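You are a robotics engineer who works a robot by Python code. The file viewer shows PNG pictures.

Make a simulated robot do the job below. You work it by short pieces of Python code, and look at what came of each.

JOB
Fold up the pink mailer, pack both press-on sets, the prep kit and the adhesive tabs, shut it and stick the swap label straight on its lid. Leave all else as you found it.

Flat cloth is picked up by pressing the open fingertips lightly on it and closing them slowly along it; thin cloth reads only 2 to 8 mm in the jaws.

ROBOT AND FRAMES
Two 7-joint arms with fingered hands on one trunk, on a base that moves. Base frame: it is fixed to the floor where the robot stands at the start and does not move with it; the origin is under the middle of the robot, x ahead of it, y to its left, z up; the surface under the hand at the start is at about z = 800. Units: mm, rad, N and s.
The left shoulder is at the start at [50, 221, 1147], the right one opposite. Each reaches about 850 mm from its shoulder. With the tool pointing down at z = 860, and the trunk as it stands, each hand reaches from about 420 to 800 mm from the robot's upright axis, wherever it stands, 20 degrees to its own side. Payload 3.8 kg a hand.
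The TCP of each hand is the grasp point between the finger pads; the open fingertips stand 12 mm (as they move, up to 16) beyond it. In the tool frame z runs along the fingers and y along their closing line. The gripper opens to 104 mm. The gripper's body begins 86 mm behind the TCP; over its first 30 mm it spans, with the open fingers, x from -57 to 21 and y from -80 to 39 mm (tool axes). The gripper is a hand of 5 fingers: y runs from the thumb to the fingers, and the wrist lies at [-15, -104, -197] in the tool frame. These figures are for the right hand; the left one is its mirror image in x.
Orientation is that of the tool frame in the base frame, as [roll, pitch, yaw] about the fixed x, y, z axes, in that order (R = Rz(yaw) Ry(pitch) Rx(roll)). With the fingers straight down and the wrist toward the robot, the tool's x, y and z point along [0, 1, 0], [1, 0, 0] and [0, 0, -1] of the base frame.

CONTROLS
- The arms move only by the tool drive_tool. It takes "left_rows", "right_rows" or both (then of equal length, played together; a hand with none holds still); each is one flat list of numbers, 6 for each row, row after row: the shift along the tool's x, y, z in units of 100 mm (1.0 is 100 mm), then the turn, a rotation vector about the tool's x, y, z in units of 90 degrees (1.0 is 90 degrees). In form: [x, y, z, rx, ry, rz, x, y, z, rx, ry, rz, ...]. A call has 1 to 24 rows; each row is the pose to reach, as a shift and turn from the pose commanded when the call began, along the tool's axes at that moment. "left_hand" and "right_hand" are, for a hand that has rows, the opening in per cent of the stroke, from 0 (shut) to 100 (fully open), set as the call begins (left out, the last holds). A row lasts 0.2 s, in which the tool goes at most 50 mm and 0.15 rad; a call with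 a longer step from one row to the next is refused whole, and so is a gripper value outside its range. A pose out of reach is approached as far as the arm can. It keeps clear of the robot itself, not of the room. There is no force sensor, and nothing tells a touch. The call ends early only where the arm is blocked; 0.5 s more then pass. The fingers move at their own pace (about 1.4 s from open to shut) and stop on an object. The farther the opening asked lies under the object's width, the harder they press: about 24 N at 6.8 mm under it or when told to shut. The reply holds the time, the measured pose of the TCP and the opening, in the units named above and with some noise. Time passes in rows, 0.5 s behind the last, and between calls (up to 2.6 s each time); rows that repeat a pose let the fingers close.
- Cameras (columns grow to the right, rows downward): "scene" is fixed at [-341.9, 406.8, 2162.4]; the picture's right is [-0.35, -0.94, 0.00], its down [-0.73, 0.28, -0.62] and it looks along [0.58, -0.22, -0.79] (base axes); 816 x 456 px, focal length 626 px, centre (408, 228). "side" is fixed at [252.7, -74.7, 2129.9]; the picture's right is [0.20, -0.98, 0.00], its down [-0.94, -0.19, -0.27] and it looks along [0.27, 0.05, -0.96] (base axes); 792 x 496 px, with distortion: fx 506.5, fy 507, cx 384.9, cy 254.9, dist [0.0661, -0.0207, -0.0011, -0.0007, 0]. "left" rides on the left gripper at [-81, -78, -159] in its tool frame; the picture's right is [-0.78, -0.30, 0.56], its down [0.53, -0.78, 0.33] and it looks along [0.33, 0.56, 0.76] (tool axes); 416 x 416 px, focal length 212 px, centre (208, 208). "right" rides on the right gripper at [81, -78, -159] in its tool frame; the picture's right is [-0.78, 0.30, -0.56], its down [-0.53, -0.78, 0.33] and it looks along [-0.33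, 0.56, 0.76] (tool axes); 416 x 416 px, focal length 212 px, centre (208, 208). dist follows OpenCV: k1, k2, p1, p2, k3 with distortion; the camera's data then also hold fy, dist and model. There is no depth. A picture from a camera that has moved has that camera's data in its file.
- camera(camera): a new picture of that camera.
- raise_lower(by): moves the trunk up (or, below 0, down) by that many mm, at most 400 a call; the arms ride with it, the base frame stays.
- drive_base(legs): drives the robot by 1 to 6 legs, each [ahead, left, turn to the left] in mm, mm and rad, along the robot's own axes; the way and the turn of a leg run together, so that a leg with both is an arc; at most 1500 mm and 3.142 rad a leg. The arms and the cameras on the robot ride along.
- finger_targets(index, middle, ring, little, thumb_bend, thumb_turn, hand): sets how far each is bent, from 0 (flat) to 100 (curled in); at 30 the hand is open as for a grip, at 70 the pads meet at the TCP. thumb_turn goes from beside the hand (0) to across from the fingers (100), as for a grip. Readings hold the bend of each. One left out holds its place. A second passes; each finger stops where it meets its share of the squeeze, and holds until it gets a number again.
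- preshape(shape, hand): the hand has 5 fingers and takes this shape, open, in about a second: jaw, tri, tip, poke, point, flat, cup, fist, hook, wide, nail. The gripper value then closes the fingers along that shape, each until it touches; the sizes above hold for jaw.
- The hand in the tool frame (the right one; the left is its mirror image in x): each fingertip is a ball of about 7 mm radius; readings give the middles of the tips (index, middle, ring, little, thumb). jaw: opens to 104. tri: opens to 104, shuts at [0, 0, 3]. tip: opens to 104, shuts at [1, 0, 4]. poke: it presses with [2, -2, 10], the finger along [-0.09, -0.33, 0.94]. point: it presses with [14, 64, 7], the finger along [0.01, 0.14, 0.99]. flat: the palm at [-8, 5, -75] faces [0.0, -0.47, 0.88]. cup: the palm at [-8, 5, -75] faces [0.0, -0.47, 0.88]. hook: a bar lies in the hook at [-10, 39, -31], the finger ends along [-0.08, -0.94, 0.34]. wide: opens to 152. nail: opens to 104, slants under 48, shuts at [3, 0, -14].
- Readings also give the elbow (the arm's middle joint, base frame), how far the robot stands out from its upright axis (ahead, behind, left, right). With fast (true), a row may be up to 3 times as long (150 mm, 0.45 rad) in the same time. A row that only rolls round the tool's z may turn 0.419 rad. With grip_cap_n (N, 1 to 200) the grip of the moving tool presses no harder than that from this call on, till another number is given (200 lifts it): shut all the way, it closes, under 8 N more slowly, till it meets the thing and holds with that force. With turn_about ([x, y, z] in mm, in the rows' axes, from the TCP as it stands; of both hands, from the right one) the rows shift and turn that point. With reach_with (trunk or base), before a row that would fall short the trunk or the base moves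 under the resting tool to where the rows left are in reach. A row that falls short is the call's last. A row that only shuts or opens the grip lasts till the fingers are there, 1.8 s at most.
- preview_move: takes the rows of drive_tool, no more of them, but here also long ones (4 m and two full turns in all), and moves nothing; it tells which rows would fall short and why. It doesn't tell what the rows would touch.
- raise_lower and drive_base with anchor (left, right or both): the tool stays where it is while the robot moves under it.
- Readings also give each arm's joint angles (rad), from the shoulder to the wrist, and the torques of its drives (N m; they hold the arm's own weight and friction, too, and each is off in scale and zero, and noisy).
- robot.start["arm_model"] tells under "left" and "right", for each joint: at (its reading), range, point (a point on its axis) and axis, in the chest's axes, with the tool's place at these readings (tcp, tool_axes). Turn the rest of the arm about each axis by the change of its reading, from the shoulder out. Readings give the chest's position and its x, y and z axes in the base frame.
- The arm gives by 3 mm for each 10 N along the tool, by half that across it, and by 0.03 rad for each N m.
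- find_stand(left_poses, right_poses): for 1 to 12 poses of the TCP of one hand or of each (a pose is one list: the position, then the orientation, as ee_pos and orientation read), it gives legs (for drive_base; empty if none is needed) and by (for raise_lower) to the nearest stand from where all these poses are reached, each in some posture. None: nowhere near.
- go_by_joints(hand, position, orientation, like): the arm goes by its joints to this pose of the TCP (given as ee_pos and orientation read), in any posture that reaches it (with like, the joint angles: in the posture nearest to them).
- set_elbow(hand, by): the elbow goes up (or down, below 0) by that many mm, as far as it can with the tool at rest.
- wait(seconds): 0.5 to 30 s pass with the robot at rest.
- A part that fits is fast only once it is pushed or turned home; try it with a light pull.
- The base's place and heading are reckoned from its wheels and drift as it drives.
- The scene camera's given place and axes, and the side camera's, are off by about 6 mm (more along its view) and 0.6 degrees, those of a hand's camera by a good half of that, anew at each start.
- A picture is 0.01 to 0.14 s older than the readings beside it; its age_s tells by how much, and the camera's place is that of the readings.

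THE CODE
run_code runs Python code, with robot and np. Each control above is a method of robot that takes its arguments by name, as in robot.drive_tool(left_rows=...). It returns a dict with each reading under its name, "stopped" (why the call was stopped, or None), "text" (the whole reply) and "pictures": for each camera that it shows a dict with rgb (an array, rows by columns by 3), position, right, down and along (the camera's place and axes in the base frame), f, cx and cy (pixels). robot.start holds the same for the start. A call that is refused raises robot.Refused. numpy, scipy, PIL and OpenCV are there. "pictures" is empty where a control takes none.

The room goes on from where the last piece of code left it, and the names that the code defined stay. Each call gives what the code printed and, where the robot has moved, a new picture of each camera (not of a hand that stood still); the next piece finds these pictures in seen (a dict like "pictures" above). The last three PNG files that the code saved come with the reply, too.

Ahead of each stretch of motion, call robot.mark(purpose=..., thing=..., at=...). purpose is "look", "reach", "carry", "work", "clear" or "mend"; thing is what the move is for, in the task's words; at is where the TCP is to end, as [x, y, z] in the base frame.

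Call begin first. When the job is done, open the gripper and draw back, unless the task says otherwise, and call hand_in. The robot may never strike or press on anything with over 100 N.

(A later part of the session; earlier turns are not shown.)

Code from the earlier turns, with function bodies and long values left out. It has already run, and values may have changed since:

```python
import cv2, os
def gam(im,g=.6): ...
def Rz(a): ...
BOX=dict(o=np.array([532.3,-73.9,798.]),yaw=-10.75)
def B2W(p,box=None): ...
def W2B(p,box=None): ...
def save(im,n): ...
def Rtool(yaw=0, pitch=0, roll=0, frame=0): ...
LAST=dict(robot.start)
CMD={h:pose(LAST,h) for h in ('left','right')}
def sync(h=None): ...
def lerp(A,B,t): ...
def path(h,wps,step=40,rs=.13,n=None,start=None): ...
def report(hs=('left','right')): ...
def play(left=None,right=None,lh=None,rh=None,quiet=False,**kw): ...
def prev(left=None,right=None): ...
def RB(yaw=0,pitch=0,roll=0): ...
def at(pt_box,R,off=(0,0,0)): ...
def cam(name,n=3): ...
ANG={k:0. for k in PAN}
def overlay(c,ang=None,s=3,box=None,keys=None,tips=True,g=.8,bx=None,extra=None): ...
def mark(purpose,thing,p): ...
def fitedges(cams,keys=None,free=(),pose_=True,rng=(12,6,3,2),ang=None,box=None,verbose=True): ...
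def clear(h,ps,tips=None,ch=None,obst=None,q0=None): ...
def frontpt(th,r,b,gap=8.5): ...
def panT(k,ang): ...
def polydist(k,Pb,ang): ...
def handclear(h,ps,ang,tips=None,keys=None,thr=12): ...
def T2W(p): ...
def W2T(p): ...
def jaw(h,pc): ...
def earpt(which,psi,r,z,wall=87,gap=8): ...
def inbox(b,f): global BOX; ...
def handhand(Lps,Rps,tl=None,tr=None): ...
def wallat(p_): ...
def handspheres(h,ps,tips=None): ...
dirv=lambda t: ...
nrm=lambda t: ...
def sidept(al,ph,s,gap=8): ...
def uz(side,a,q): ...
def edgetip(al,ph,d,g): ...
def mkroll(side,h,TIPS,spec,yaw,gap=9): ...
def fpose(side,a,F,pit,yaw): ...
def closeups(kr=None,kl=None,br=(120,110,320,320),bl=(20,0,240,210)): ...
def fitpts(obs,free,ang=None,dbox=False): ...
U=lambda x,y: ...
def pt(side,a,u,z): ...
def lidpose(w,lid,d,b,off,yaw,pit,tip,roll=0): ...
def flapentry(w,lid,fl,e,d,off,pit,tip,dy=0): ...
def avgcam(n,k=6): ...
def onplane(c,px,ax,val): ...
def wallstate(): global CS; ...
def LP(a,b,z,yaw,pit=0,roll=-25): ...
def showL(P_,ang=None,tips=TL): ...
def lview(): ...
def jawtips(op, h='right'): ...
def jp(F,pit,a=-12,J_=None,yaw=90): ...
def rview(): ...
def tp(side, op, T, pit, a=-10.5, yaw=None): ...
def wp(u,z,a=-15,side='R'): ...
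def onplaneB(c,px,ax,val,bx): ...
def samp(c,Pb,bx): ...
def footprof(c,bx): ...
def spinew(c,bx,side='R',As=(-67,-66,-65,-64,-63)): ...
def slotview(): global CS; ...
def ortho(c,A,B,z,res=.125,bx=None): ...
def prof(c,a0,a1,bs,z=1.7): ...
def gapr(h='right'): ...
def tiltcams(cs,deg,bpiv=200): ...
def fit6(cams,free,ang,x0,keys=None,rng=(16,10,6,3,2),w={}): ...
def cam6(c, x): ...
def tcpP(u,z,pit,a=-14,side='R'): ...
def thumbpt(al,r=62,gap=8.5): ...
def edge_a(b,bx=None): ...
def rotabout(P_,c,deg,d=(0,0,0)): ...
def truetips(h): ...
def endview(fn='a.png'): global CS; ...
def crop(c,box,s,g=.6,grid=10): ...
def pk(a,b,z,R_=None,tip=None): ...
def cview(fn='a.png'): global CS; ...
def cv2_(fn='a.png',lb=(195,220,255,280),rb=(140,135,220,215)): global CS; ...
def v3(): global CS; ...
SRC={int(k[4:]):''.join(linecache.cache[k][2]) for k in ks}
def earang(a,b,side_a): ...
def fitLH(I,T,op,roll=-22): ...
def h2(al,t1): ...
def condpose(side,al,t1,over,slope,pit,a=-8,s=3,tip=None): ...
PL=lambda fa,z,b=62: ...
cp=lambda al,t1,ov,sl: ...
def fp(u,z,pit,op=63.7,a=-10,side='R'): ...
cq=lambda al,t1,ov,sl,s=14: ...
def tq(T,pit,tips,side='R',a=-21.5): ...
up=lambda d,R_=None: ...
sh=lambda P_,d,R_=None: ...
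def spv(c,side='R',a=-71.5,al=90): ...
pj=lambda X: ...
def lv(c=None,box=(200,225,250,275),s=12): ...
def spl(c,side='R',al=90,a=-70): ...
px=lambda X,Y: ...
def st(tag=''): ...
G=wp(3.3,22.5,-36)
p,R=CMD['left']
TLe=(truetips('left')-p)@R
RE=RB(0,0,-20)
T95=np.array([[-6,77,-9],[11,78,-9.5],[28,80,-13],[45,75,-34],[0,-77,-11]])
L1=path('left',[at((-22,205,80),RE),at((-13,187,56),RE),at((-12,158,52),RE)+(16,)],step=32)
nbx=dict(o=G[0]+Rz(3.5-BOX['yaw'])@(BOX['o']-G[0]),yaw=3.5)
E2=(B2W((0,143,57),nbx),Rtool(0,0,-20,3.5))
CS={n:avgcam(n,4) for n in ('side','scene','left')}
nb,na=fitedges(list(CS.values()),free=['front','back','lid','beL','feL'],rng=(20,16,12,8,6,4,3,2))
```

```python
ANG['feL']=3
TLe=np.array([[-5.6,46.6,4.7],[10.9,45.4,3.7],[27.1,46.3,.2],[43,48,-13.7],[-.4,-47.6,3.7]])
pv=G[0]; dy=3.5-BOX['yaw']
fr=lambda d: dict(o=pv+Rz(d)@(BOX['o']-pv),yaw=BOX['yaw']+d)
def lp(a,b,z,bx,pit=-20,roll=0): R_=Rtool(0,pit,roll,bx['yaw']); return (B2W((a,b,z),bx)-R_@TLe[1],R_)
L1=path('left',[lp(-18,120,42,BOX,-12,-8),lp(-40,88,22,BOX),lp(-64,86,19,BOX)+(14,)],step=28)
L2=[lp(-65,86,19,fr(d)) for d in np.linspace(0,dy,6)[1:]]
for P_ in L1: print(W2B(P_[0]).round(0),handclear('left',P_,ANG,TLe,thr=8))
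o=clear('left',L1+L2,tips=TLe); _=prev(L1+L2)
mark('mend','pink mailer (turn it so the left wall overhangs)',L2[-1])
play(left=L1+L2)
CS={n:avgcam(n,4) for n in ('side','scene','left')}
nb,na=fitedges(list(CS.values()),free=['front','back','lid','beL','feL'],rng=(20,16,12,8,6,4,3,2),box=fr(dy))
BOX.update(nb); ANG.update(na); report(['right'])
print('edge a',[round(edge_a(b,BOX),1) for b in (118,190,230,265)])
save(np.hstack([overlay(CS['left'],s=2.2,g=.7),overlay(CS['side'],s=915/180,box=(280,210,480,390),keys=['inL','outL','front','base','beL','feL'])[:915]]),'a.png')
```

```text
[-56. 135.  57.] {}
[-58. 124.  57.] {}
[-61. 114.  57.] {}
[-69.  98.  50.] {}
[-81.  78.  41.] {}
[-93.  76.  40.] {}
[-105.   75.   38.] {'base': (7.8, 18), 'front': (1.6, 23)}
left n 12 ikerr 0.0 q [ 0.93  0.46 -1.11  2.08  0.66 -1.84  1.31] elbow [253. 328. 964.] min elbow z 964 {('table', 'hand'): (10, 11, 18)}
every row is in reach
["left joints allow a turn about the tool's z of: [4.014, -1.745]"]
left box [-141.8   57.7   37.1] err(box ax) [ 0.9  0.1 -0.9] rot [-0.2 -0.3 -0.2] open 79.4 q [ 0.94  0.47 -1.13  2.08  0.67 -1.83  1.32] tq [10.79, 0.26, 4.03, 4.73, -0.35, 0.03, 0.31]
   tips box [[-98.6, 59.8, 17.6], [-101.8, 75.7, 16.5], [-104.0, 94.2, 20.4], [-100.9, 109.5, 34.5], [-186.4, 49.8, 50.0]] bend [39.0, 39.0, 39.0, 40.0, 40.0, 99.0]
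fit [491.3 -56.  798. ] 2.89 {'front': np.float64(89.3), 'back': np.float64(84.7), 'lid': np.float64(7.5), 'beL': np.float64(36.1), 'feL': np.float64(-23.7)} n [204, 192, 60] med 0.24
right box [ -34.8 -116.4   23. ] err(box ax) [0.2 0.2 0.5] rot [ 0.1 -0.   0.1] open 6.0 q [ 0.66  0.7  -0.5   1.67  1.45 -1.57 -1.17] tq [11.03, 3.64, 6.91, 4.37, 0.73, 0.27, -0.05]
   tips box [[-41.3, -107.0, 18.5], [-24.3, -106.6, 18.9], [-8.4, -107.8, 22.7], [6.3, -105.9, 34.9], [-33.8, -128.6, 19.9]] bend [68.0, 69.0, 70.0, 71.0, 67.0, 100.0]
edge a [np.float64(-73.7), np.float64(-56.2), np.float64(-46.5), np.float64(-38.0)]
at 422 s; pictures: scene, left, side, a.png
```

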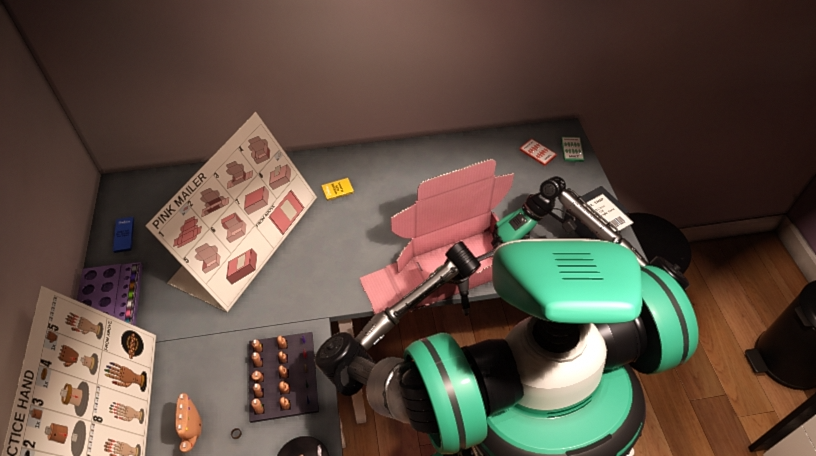

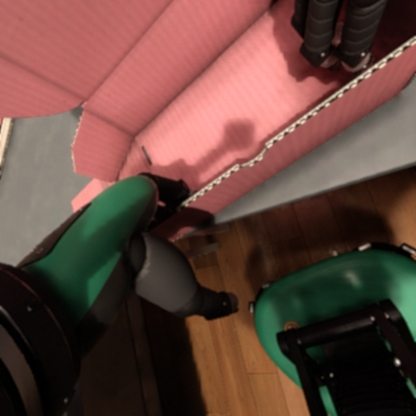

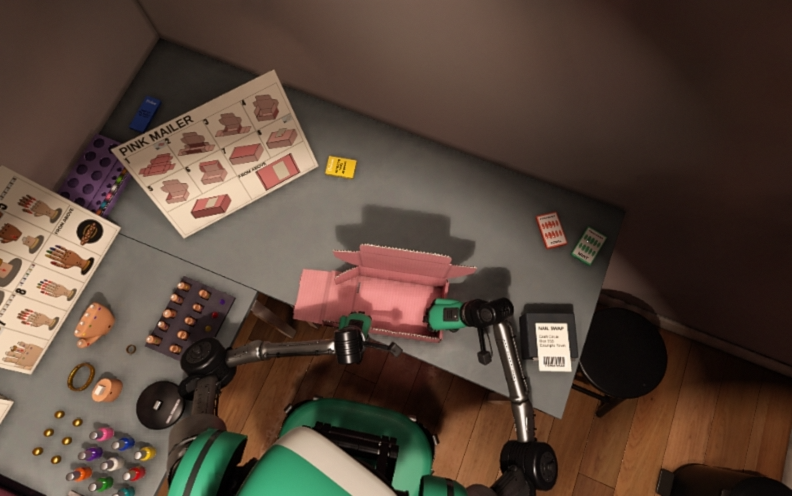

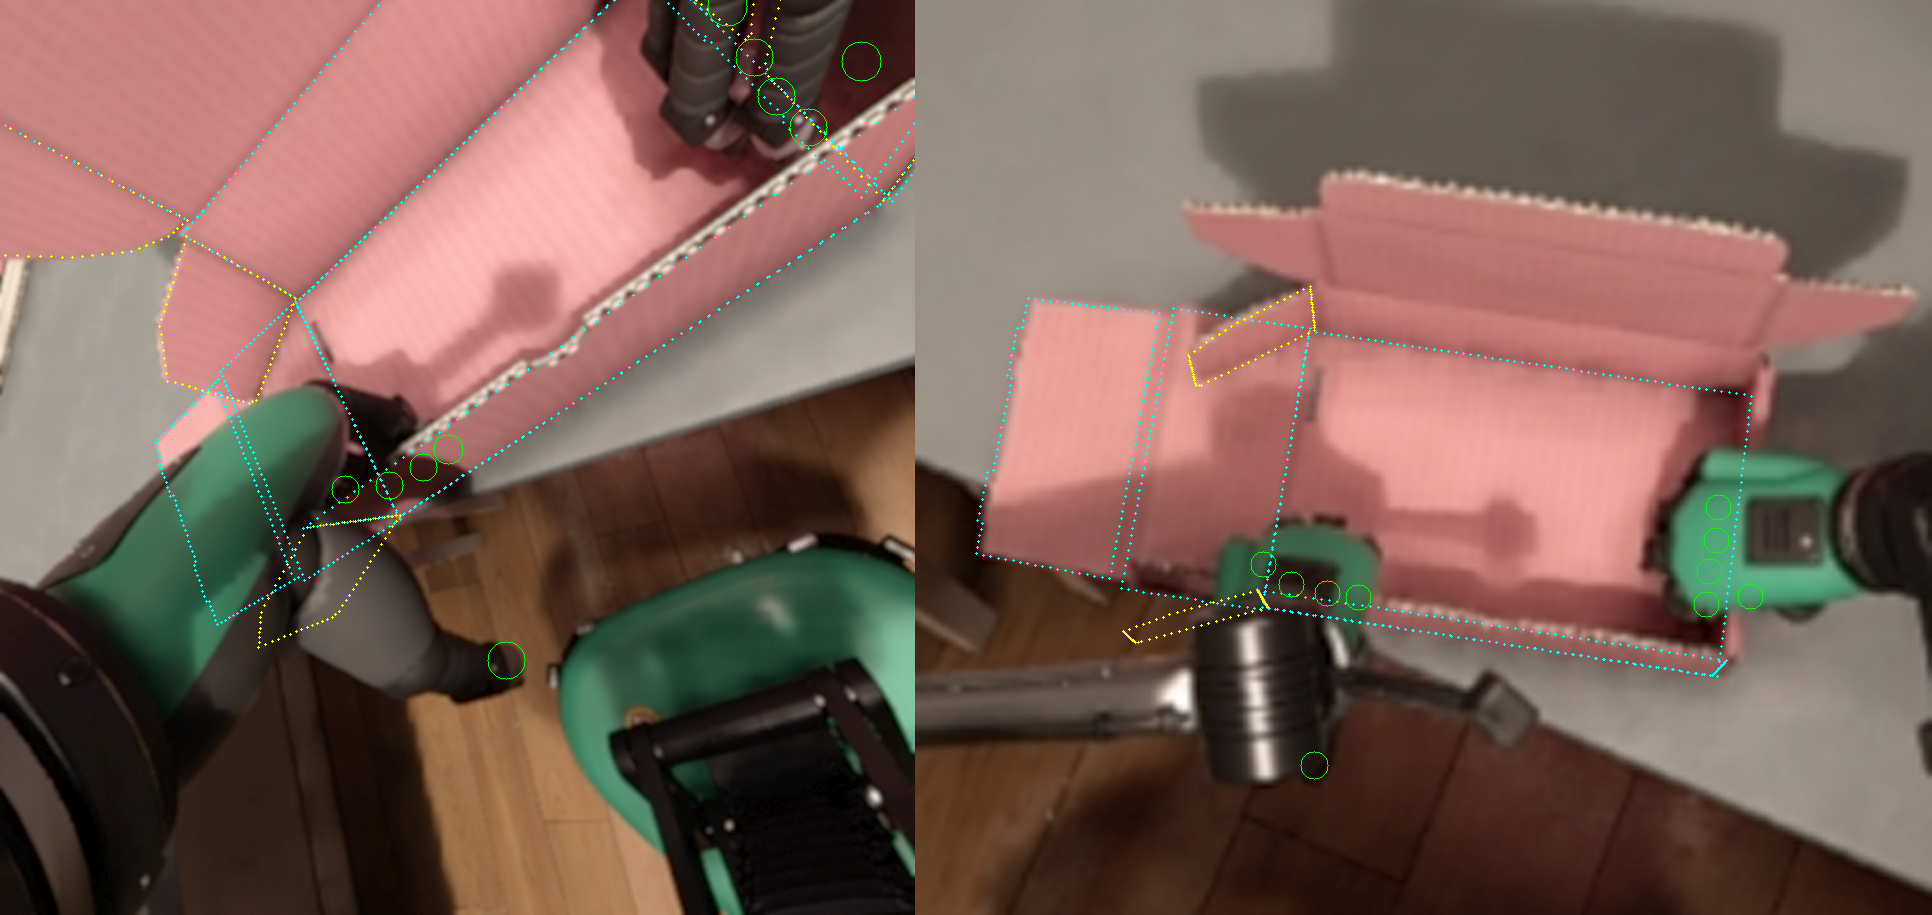

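```python
ANG['feL']=3; RE=RB(0,0,-20)
T50=np.array([[5.6,45.5,4.5],[-11,45.5,4],[-27,46,.2],[-43,47,-13.7],[0,-46.5,3.5]])
RH=RB(90,0.5); P0=CMD['right']
R1=path('right',[(P0[0]+[0,0,40],lerp(P0,(P0[0],RH),.5)[1]),at((-28,-112,96),RH),at((-16,-60,100),RH),at((-12,-36,70),RH),at((-12,-35,24),RH)],step=30)
for P_ in R1: print('R',W2B(P_[0]).round(0),handclear('right',P_,ANG,T50,thr=8))
P0=CMD['left']
L1=path('left',[sh(P0,(12,3,8))+(14,),sh(P0,(25,25,70)),at((-55,170,105),RB(0,-8,-14)),at((-22,207,80),RE)],step=36)
for P_ in L1: print('L',W2B(P_[0]).round(0),handclear('left',P_,ANG,TLe,thr=8))
print(handhand(L1[:5],R1[:6],TLe,T50))
mark('reach','pink mailer (hold its floor down)',at((-12,-35,9),RH))
play(right=[CMD['right']],rh=30,quiet=True)
play(right=R1,left=L1,rh=50)
CS={n:avgcam(n,3) for n in ('side','scene','left')}
nb,na=fitedges(list(CS.values()),free=['front','back','lid','beL','feL'],rng=(12,8,6,4,3,2))
BOX.update(nb); ANG.update(na)
save(np.hstack([overlay(CS['left'],s=2.2,g=.7),crop(avgcam('side',8),(400,270,480,360),915/90,g=.5)[:915]]),'a.png')
```

```text
R [ -35. -117.   49.] {}
R [ -32. -115.   75.] {}
R [ -27. -107.   96.] {}
R [-21. -81.  98.] {}
R [-15. -57.  96.] {}
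R [-13. -40.  76.] {}
R [-12. -36.  51.] {}
R [-12. -35.  24.] {}
L [-96.  78.  46.] {}
L [-89.  89.  77.] {}
L [-82. 102. 108.] {}
L [-71. 130. 107.] {}
L [-60. 158. 106.] {}
L [-43. 183.  96.] {}
L [-22. 207.  80.] {}
48
["right joints allow a turn about the tool's z of: [2.967, -2.269]"]
STOPPED stopped in row 8 (right hand): the arm was blocked; the commanded pose is now the measured one
clock: 426.1
left_ee_pos: [455.0, 143.9, 883.8]
left_orientation: [-3.122, 0.339, 1.628]
left_opening: 79.4
left_shape: wide
left_bend: [40.0, 39.0, 39.0, 40.0, 40.0, 99.0]
left_fingertips: [[-6.2, 45.6, 4.0], [10.0, 47.1, 4.9], [28.6, 47.1, 0.7], [43.0, 48.0, -14.6], [0.8, -47.0, 3.2]]
left_joint angles: [0.841, 1.178, -0.925, 2.302, 0.778, -1.08, 1.276]
left_joint torques: [9.35, 5.17, 4.48, 3.33, -0.51, 0.31, 0.2]
left_elbow: [153.2, 480.6, 1053.7]
right_ee_pos: [484.2, -88.0, 875.1]
right_orientation: [-3.092, 0.014, -3.098]
right_opening: 74.9
right_shape: wide
right_bend: [40.0, 40.0, 40.0, 41.0, 42.0, 99.0]
right_fingertips: [[6.2, 46.3, 4.2], [-10.9, 45.8, 4.2], [-27.2, 46.5, -0.5], [-41.5, 46.1, -13.9], [0.1, -44.2, 2.9]]
right_joint angles: [0.862, 0.524, -0.618, 1.689, 1.321, -1.593, -0.862]
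right_joint torques: [10.24, 2.08, 5.66, 3.1, 0.34, 0.47, -0.16]
right_elbow: [242.4, -351.7, 965.7]
left joints allow a turn about the tool's z of: [3.84, -1.92]
right joints allow a turn about the tool's z of: [2.094, -2.443]
trunk travel left (down, up): [-226.0, 231.0]
robot x, y, heading: [-0.3, -2.0, 0.002]
stands out: [553.0, 317.0, 554.0, 431.0]
chest position: [12.8, -1.0, 1151.0]
chest axes: [[0.9898, -0.0004, -0.1423], [0.0005, 1.0, 0.0004], [0.1423, -0.0005, 0.9898]]
stopped in row 8 (right hand): the arm was blocked; the commanded pose is now the measured one
Traceback (most recent call last):
  File "code280", line 12, in <module>
    play(right=R1,left=L1,rh=50)
    ~~~~^^^^^^^^^^^^^^^^^^^^^^^^
  File "code11", line 69, in play
    print('STOPPED',r['stopped']); print(r['text']); raise RuntimeError('stopped')
                                                     ^^^^^^^^^^^^^^^^^^^^^^^^^^^^^
RuntimeError: stopped
at 426 s; pictures: scene, right, left, side
```

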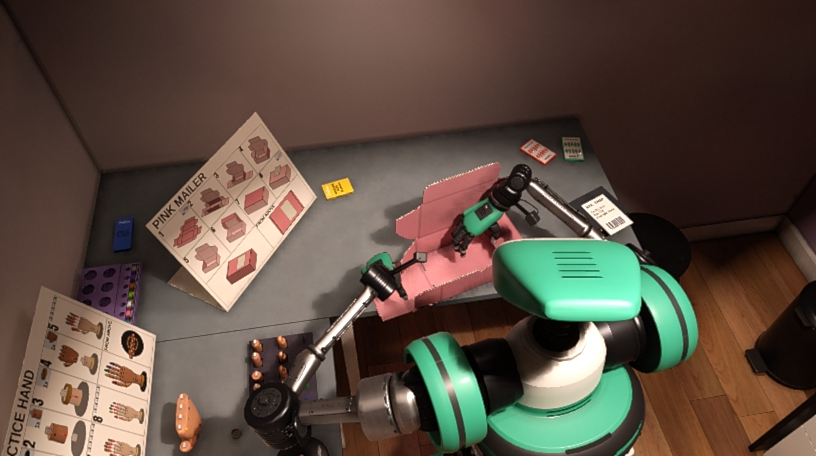

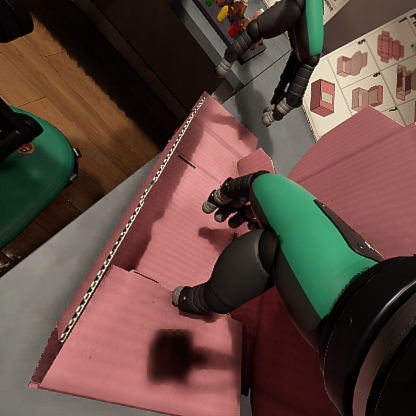

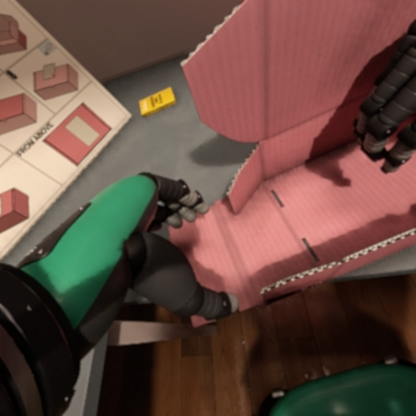

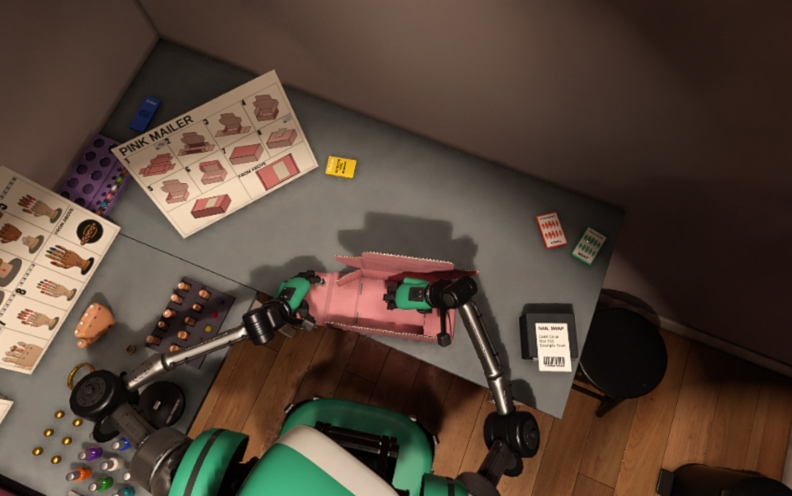

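```python
sync(); report()
CS={n:avgcam(n,5) for n in ('side','scene','left','right')}
x6,a6=fit6([CS['side'],CS['scene']],['front','back','lid','outR','inR'],{**ANG,'outR':65,'spR':60,'inR':65},[*BOX['o'],0,0,BOX['yaw']],rng=(20,16,10,6,3,2))
save(np.hstack([gam(cv2.resize(CS[n]['rgb'],None,fx=2.3,fy=2.3,interpolation=cv2.INTER_CUBIC),.7) for n in ('left','right')]),'a.png')
save(np.hstack([crop(CS['side'],(280,220,500,380),4.5,g=.7,grid=20),crop(CS['scene'],(350,150,560,330),4,g=.7,grid=20)]),'b.png')
```

```text
left box [-26.2 201.5  85.8] err(box ax) [0. 0. 0.] rot [0. 0. 0.] open 79.4 q [ 0.84  1.18 -0.92  2.3   0.78 -1.08  1.28] tq [9.35, 5.17, 4.48, 3.33, -0.51, 0.31, 0.2]
   tips box [[19.4, 194.3, 83.2], [20.7, 209.3, 77.0], [20.7, 228.3, 74.8], [21.8, 246.9, 84.4], [-73.3, 201.2, 83.4]] bend [40.0, 39.0, 39.0, 40.0, 40.0, 99.0]
right box [ -8.7 -31.6  77.1] err(box ax) [0. 0. 0.] rot [0. 0. 0.] open 74.9 q [ 0.86  0.52 -0.62  1.69  1.32 -1.59 -0.86] tq [10.24, 2.08, 5.66, 3.1, 0.34, 0.47, -0.16]
   tips box [[-14.5, 14.5, 70.5], [2.6, 13.9, 70.8], [18.8, 14.7, 75.7], [32.9, 14.9, 89.3], [-9.1, -75.9, 76.4]] bend [40.0, 40.0, 40.0, 41.0, 42.0, 99.0]
fit6 [ 4.895e+02 -6.540e+01  7.967e+02 -5.000e-01 -5.000e-01  3.300e+00] {'front': 91.0, 'back': 85.8, 'lid': 8.7, 'outR': 112.1, 'inR': 81.8} [171, 168] 0.3
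at 426 s; pictures: a.png, b.png
```

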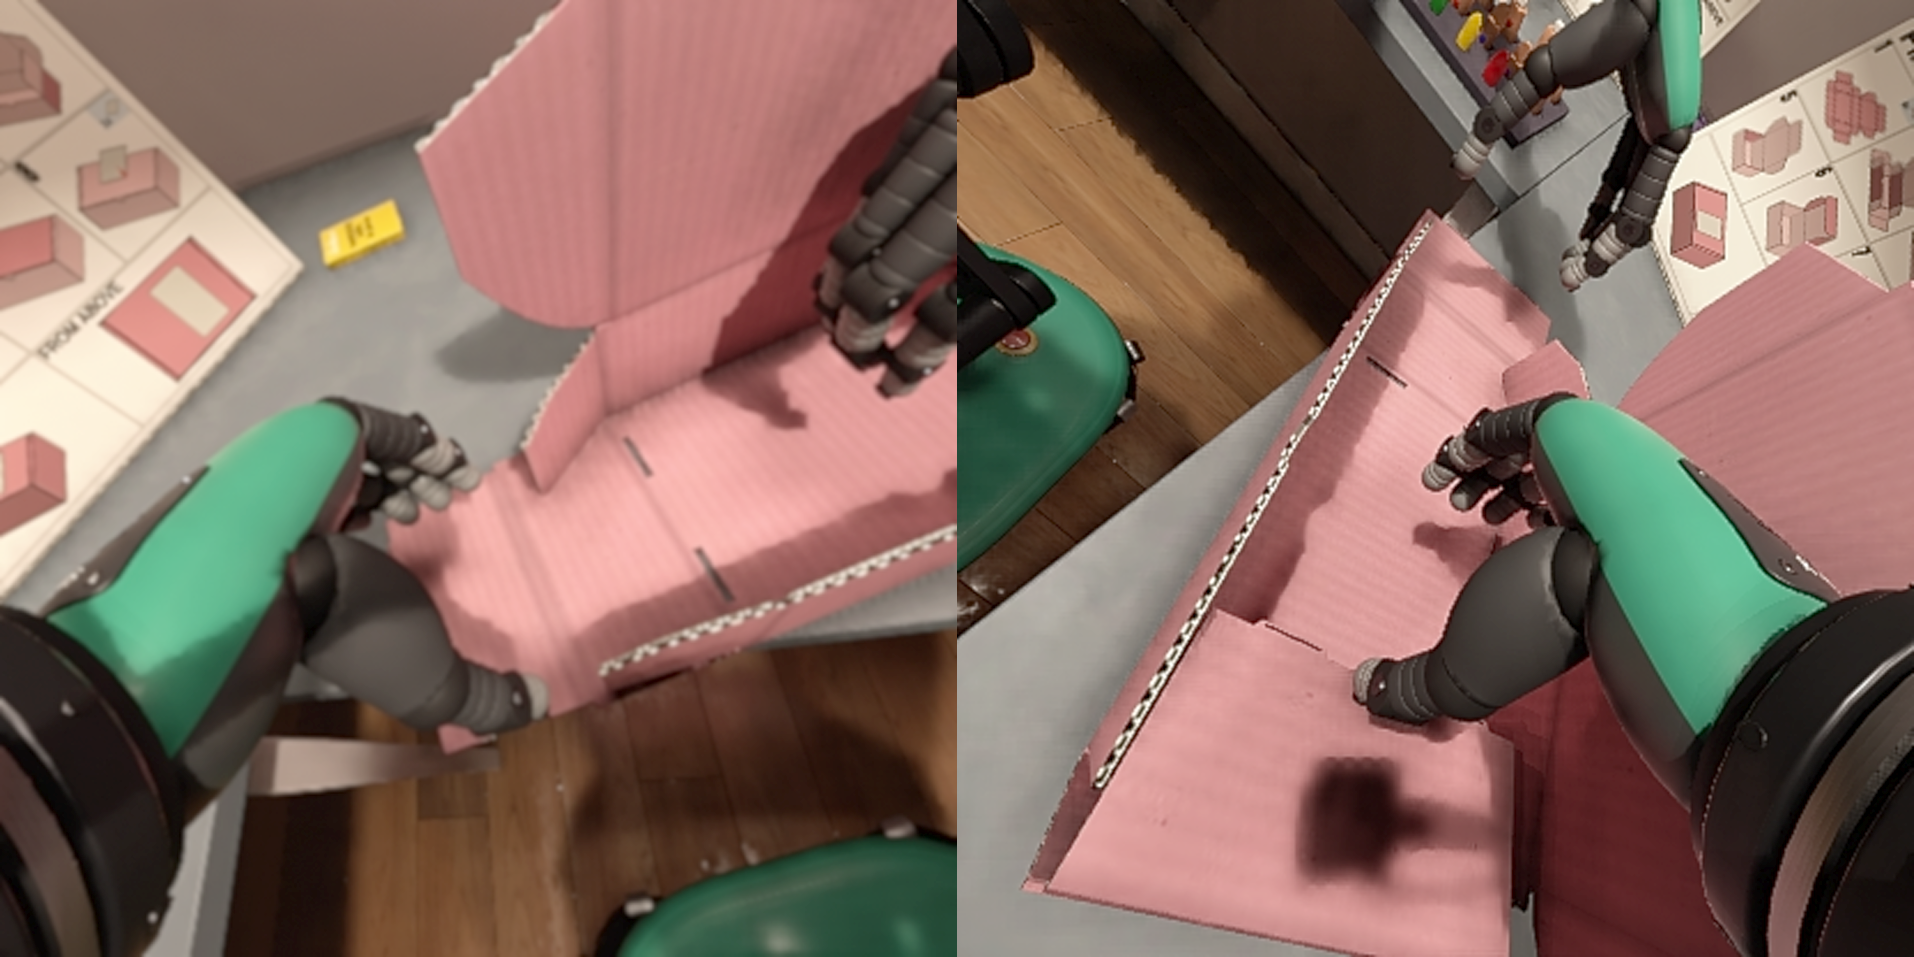

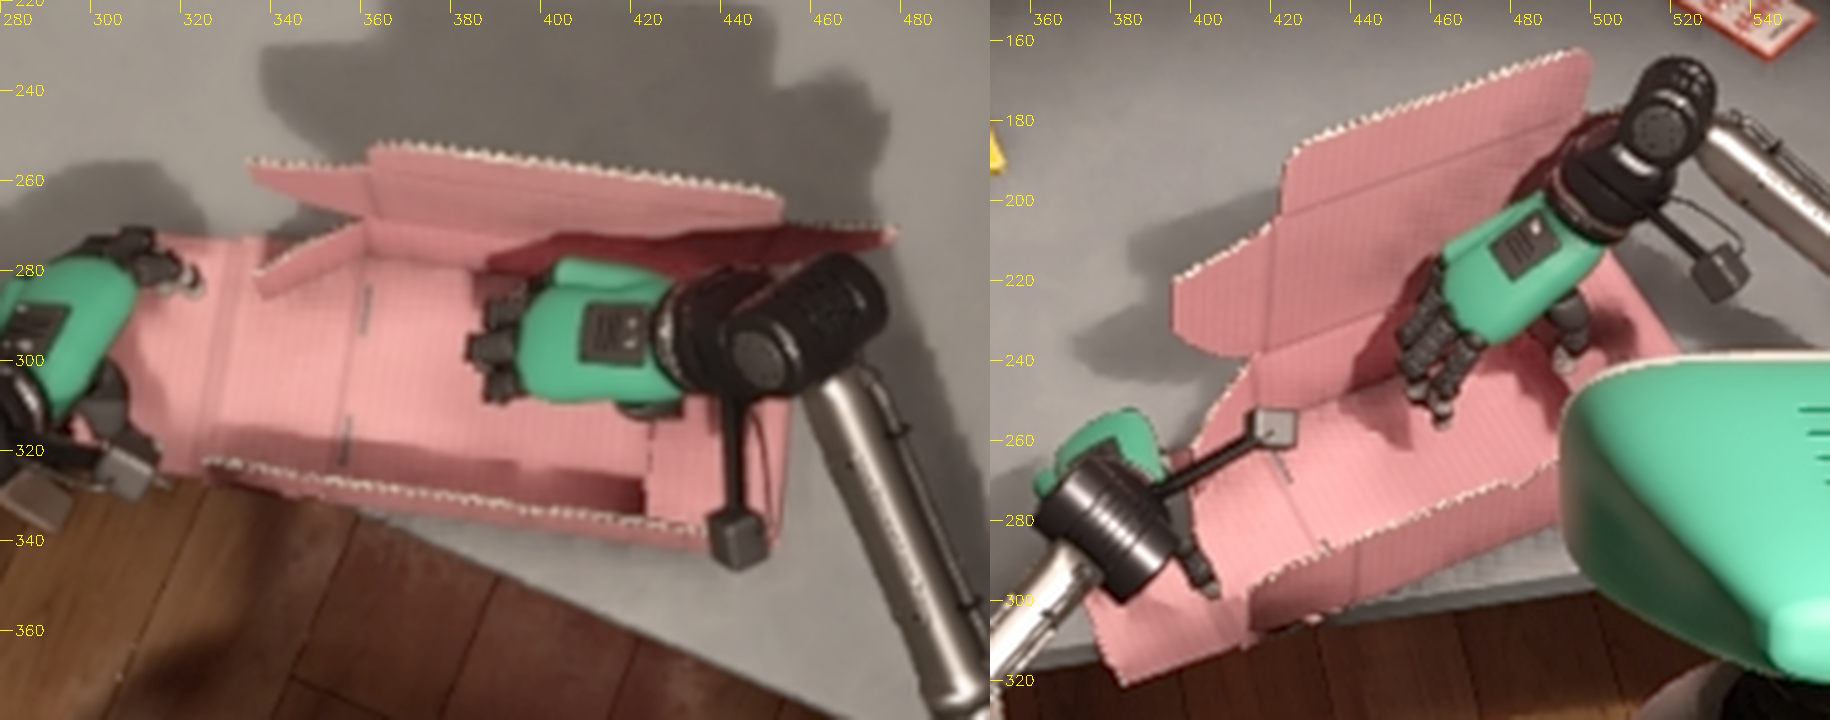

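```python
BOX.update(o=np.array([490.,-65.4,798]),yaw=3.2); ANG.update(front=90,back=85.8,lid=8,outR=60,spR=52,inR=58,feR=82,beR=80)
RH=RB(90,0.5); P0=CMD['right']; print(W2B(P0[0]))
R1=path('right',[sh(P0,(0,2,14))+(14,),at((-12,-12,88),RH),at((-12,-14,55),RH)],step=22)
mark('mend','pink mailer (hold its floor down)',at((-12,-18,9),RH))
play(right=R1,rh=42)
CS={n:avgcam(n,5) for n in ('side','scene','left','right')}
nb,na=fitedges(list(CS.values()),free=['front','back','lid','beL','feL','outR','inR'],rng=(12,8,6,4,3,2))
BOX.update(nb); ANG.update(na); print('edge a',[round(edge_a(b,BOX),1) for b in (118,190,230,265)])
save(np.hstack([overlay(CS[n],s=2.3,g=.7) for n in ('left','right')]),'a.png')
```

```text
[ -7.05252245 -22.24099654  77.1       ]
["right joints allow a turn about the tool's z of: [2.269, -2.269]"]
right box [-12.7 -11.5  54.3] err(box ax) [-0.7  2.5 -0.7] rot [1.1 0.2 0.2] open 63.0 q [ 0.79  0.52 -0.6   1.67  1.35 -1.53 -0.93] tq [11.49, 1.41, 6.53, 4.55, 0.7, 0.47, -0.1]
   tips box [[-19.4, 27.7, 51.3], [-1.9, 27.3, 51.1], [13.7, 27.6, 55.3], [27.4, 24.0, 65.9], [-12.8, -50.5, 50.0]] bend [46.0, 45.0, 46.0, 48.0, 46.0, 99.0]
fit [490.9 -64.9 798. ] 3.77 {'front': np.float64(85.4), 'back': np.float64(80.8), 'lid': np.float64(9.4), 'beL': np.float64(35.9), 'feL': np.float64(-3.2), 'outR': np.float64(59.2), 'inR': np.float64(57.5)} n [146, 153, 66, 87] med 0.31
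edge a [np.float64(-73.4), np.float64(-54.7), np.float64(-44.4), np.float64(-35.3)]
at 427 s; pictures: scene, right, side, a.png
```

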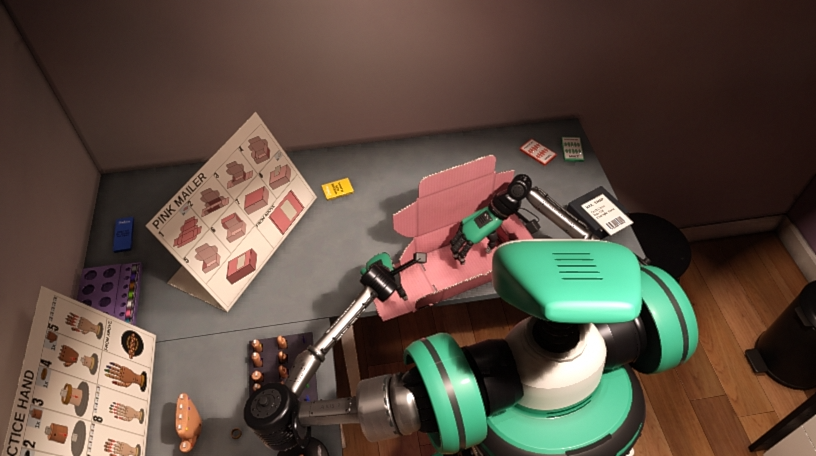

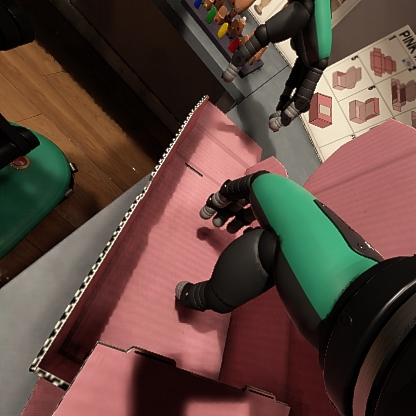

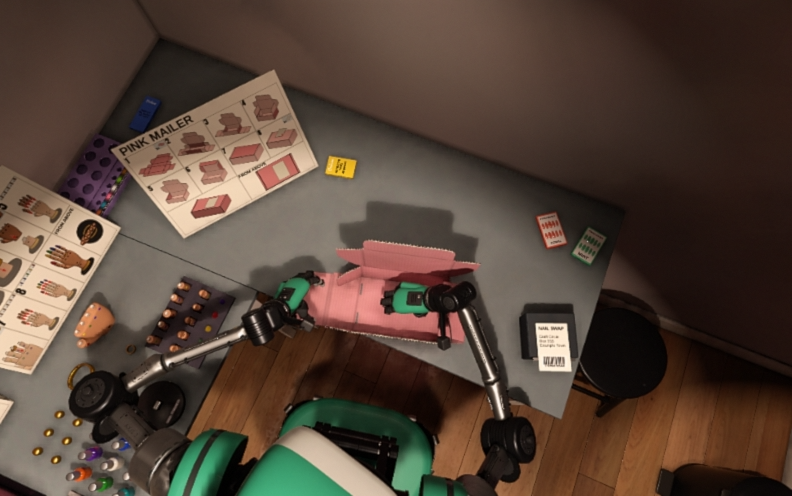

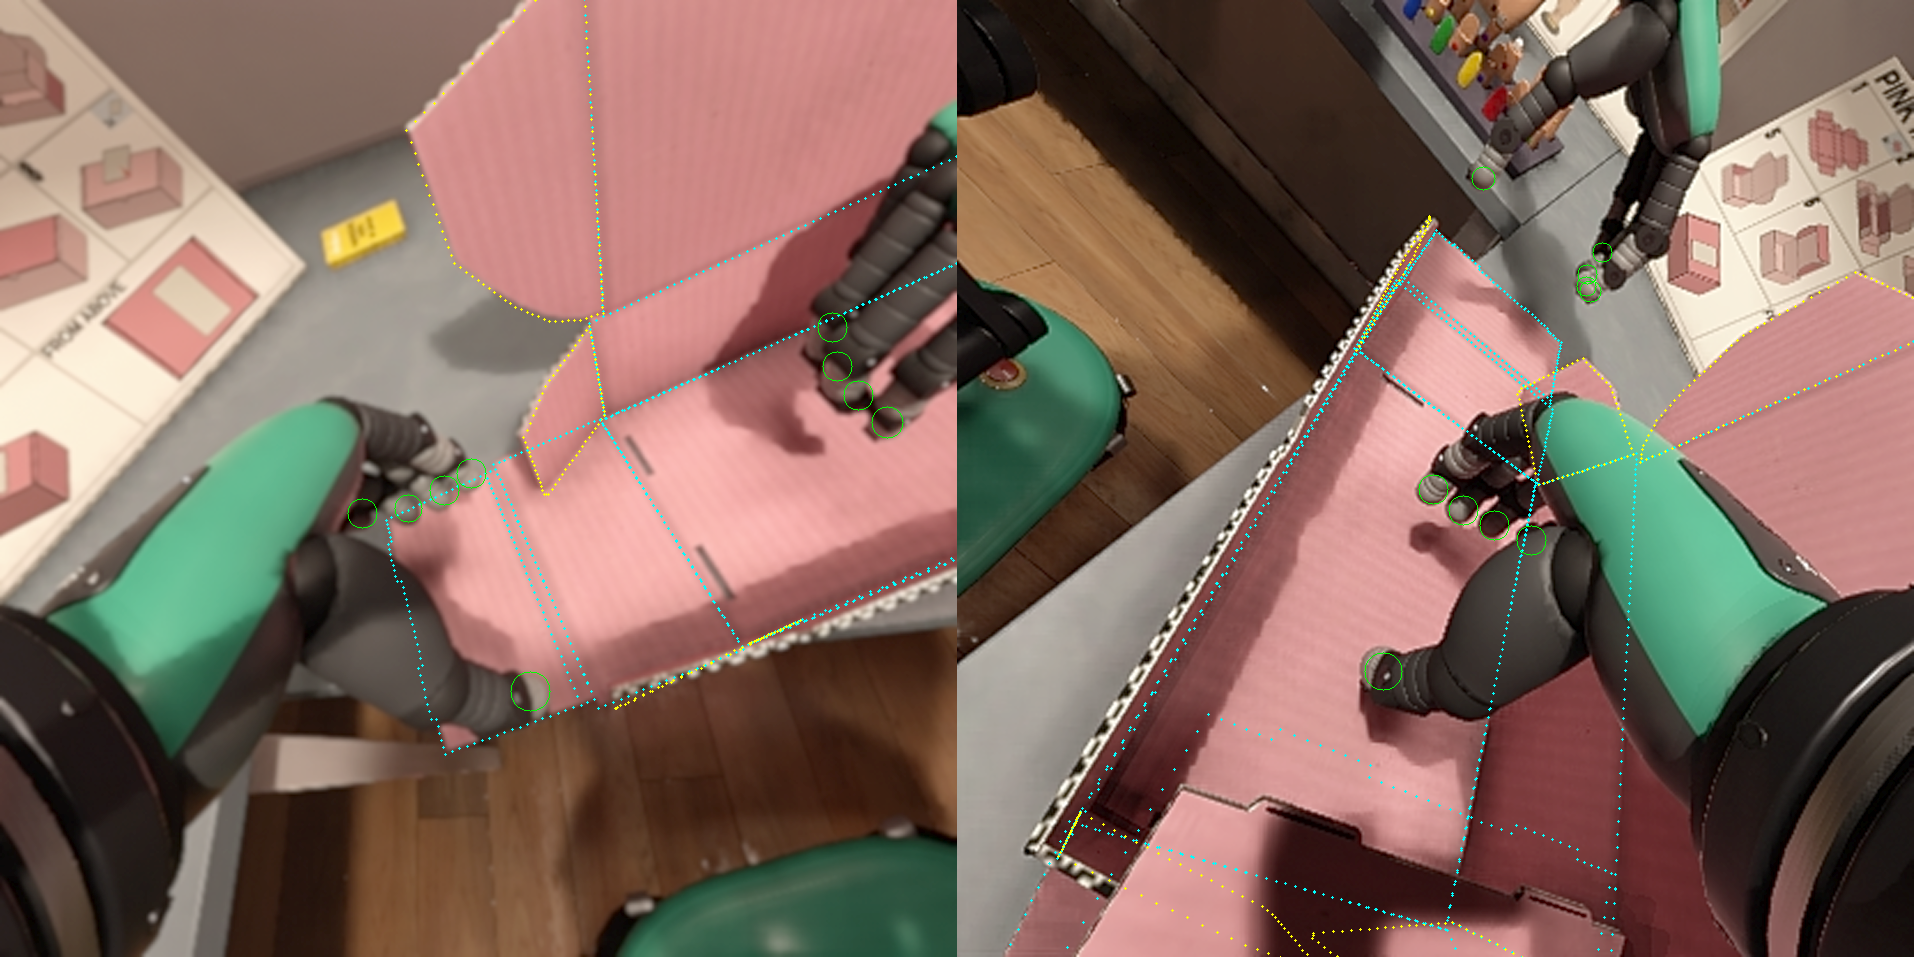

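```python
CS={c:cam(c) for c in ('scene','side','left','right')}
save(np.hstack([overlay(CS[c],s=2.2) for c in ('left','right')]),'a.png')
save(gam(cv2.resize(CS['side']['rgb'],None,fx=2.2,fy=2.2,interpolation=cv2.INTER_CUBIC),.8),'b.png')
save(gam(cv2.resize(CS['scene']['rgb'],None,fx=2.2,fy=2.2,interpolation=cv2.INTER_CUBIC),.8),'c.png')
```

```text
at 427 s; pictures: a.png, b.png, c.png
```

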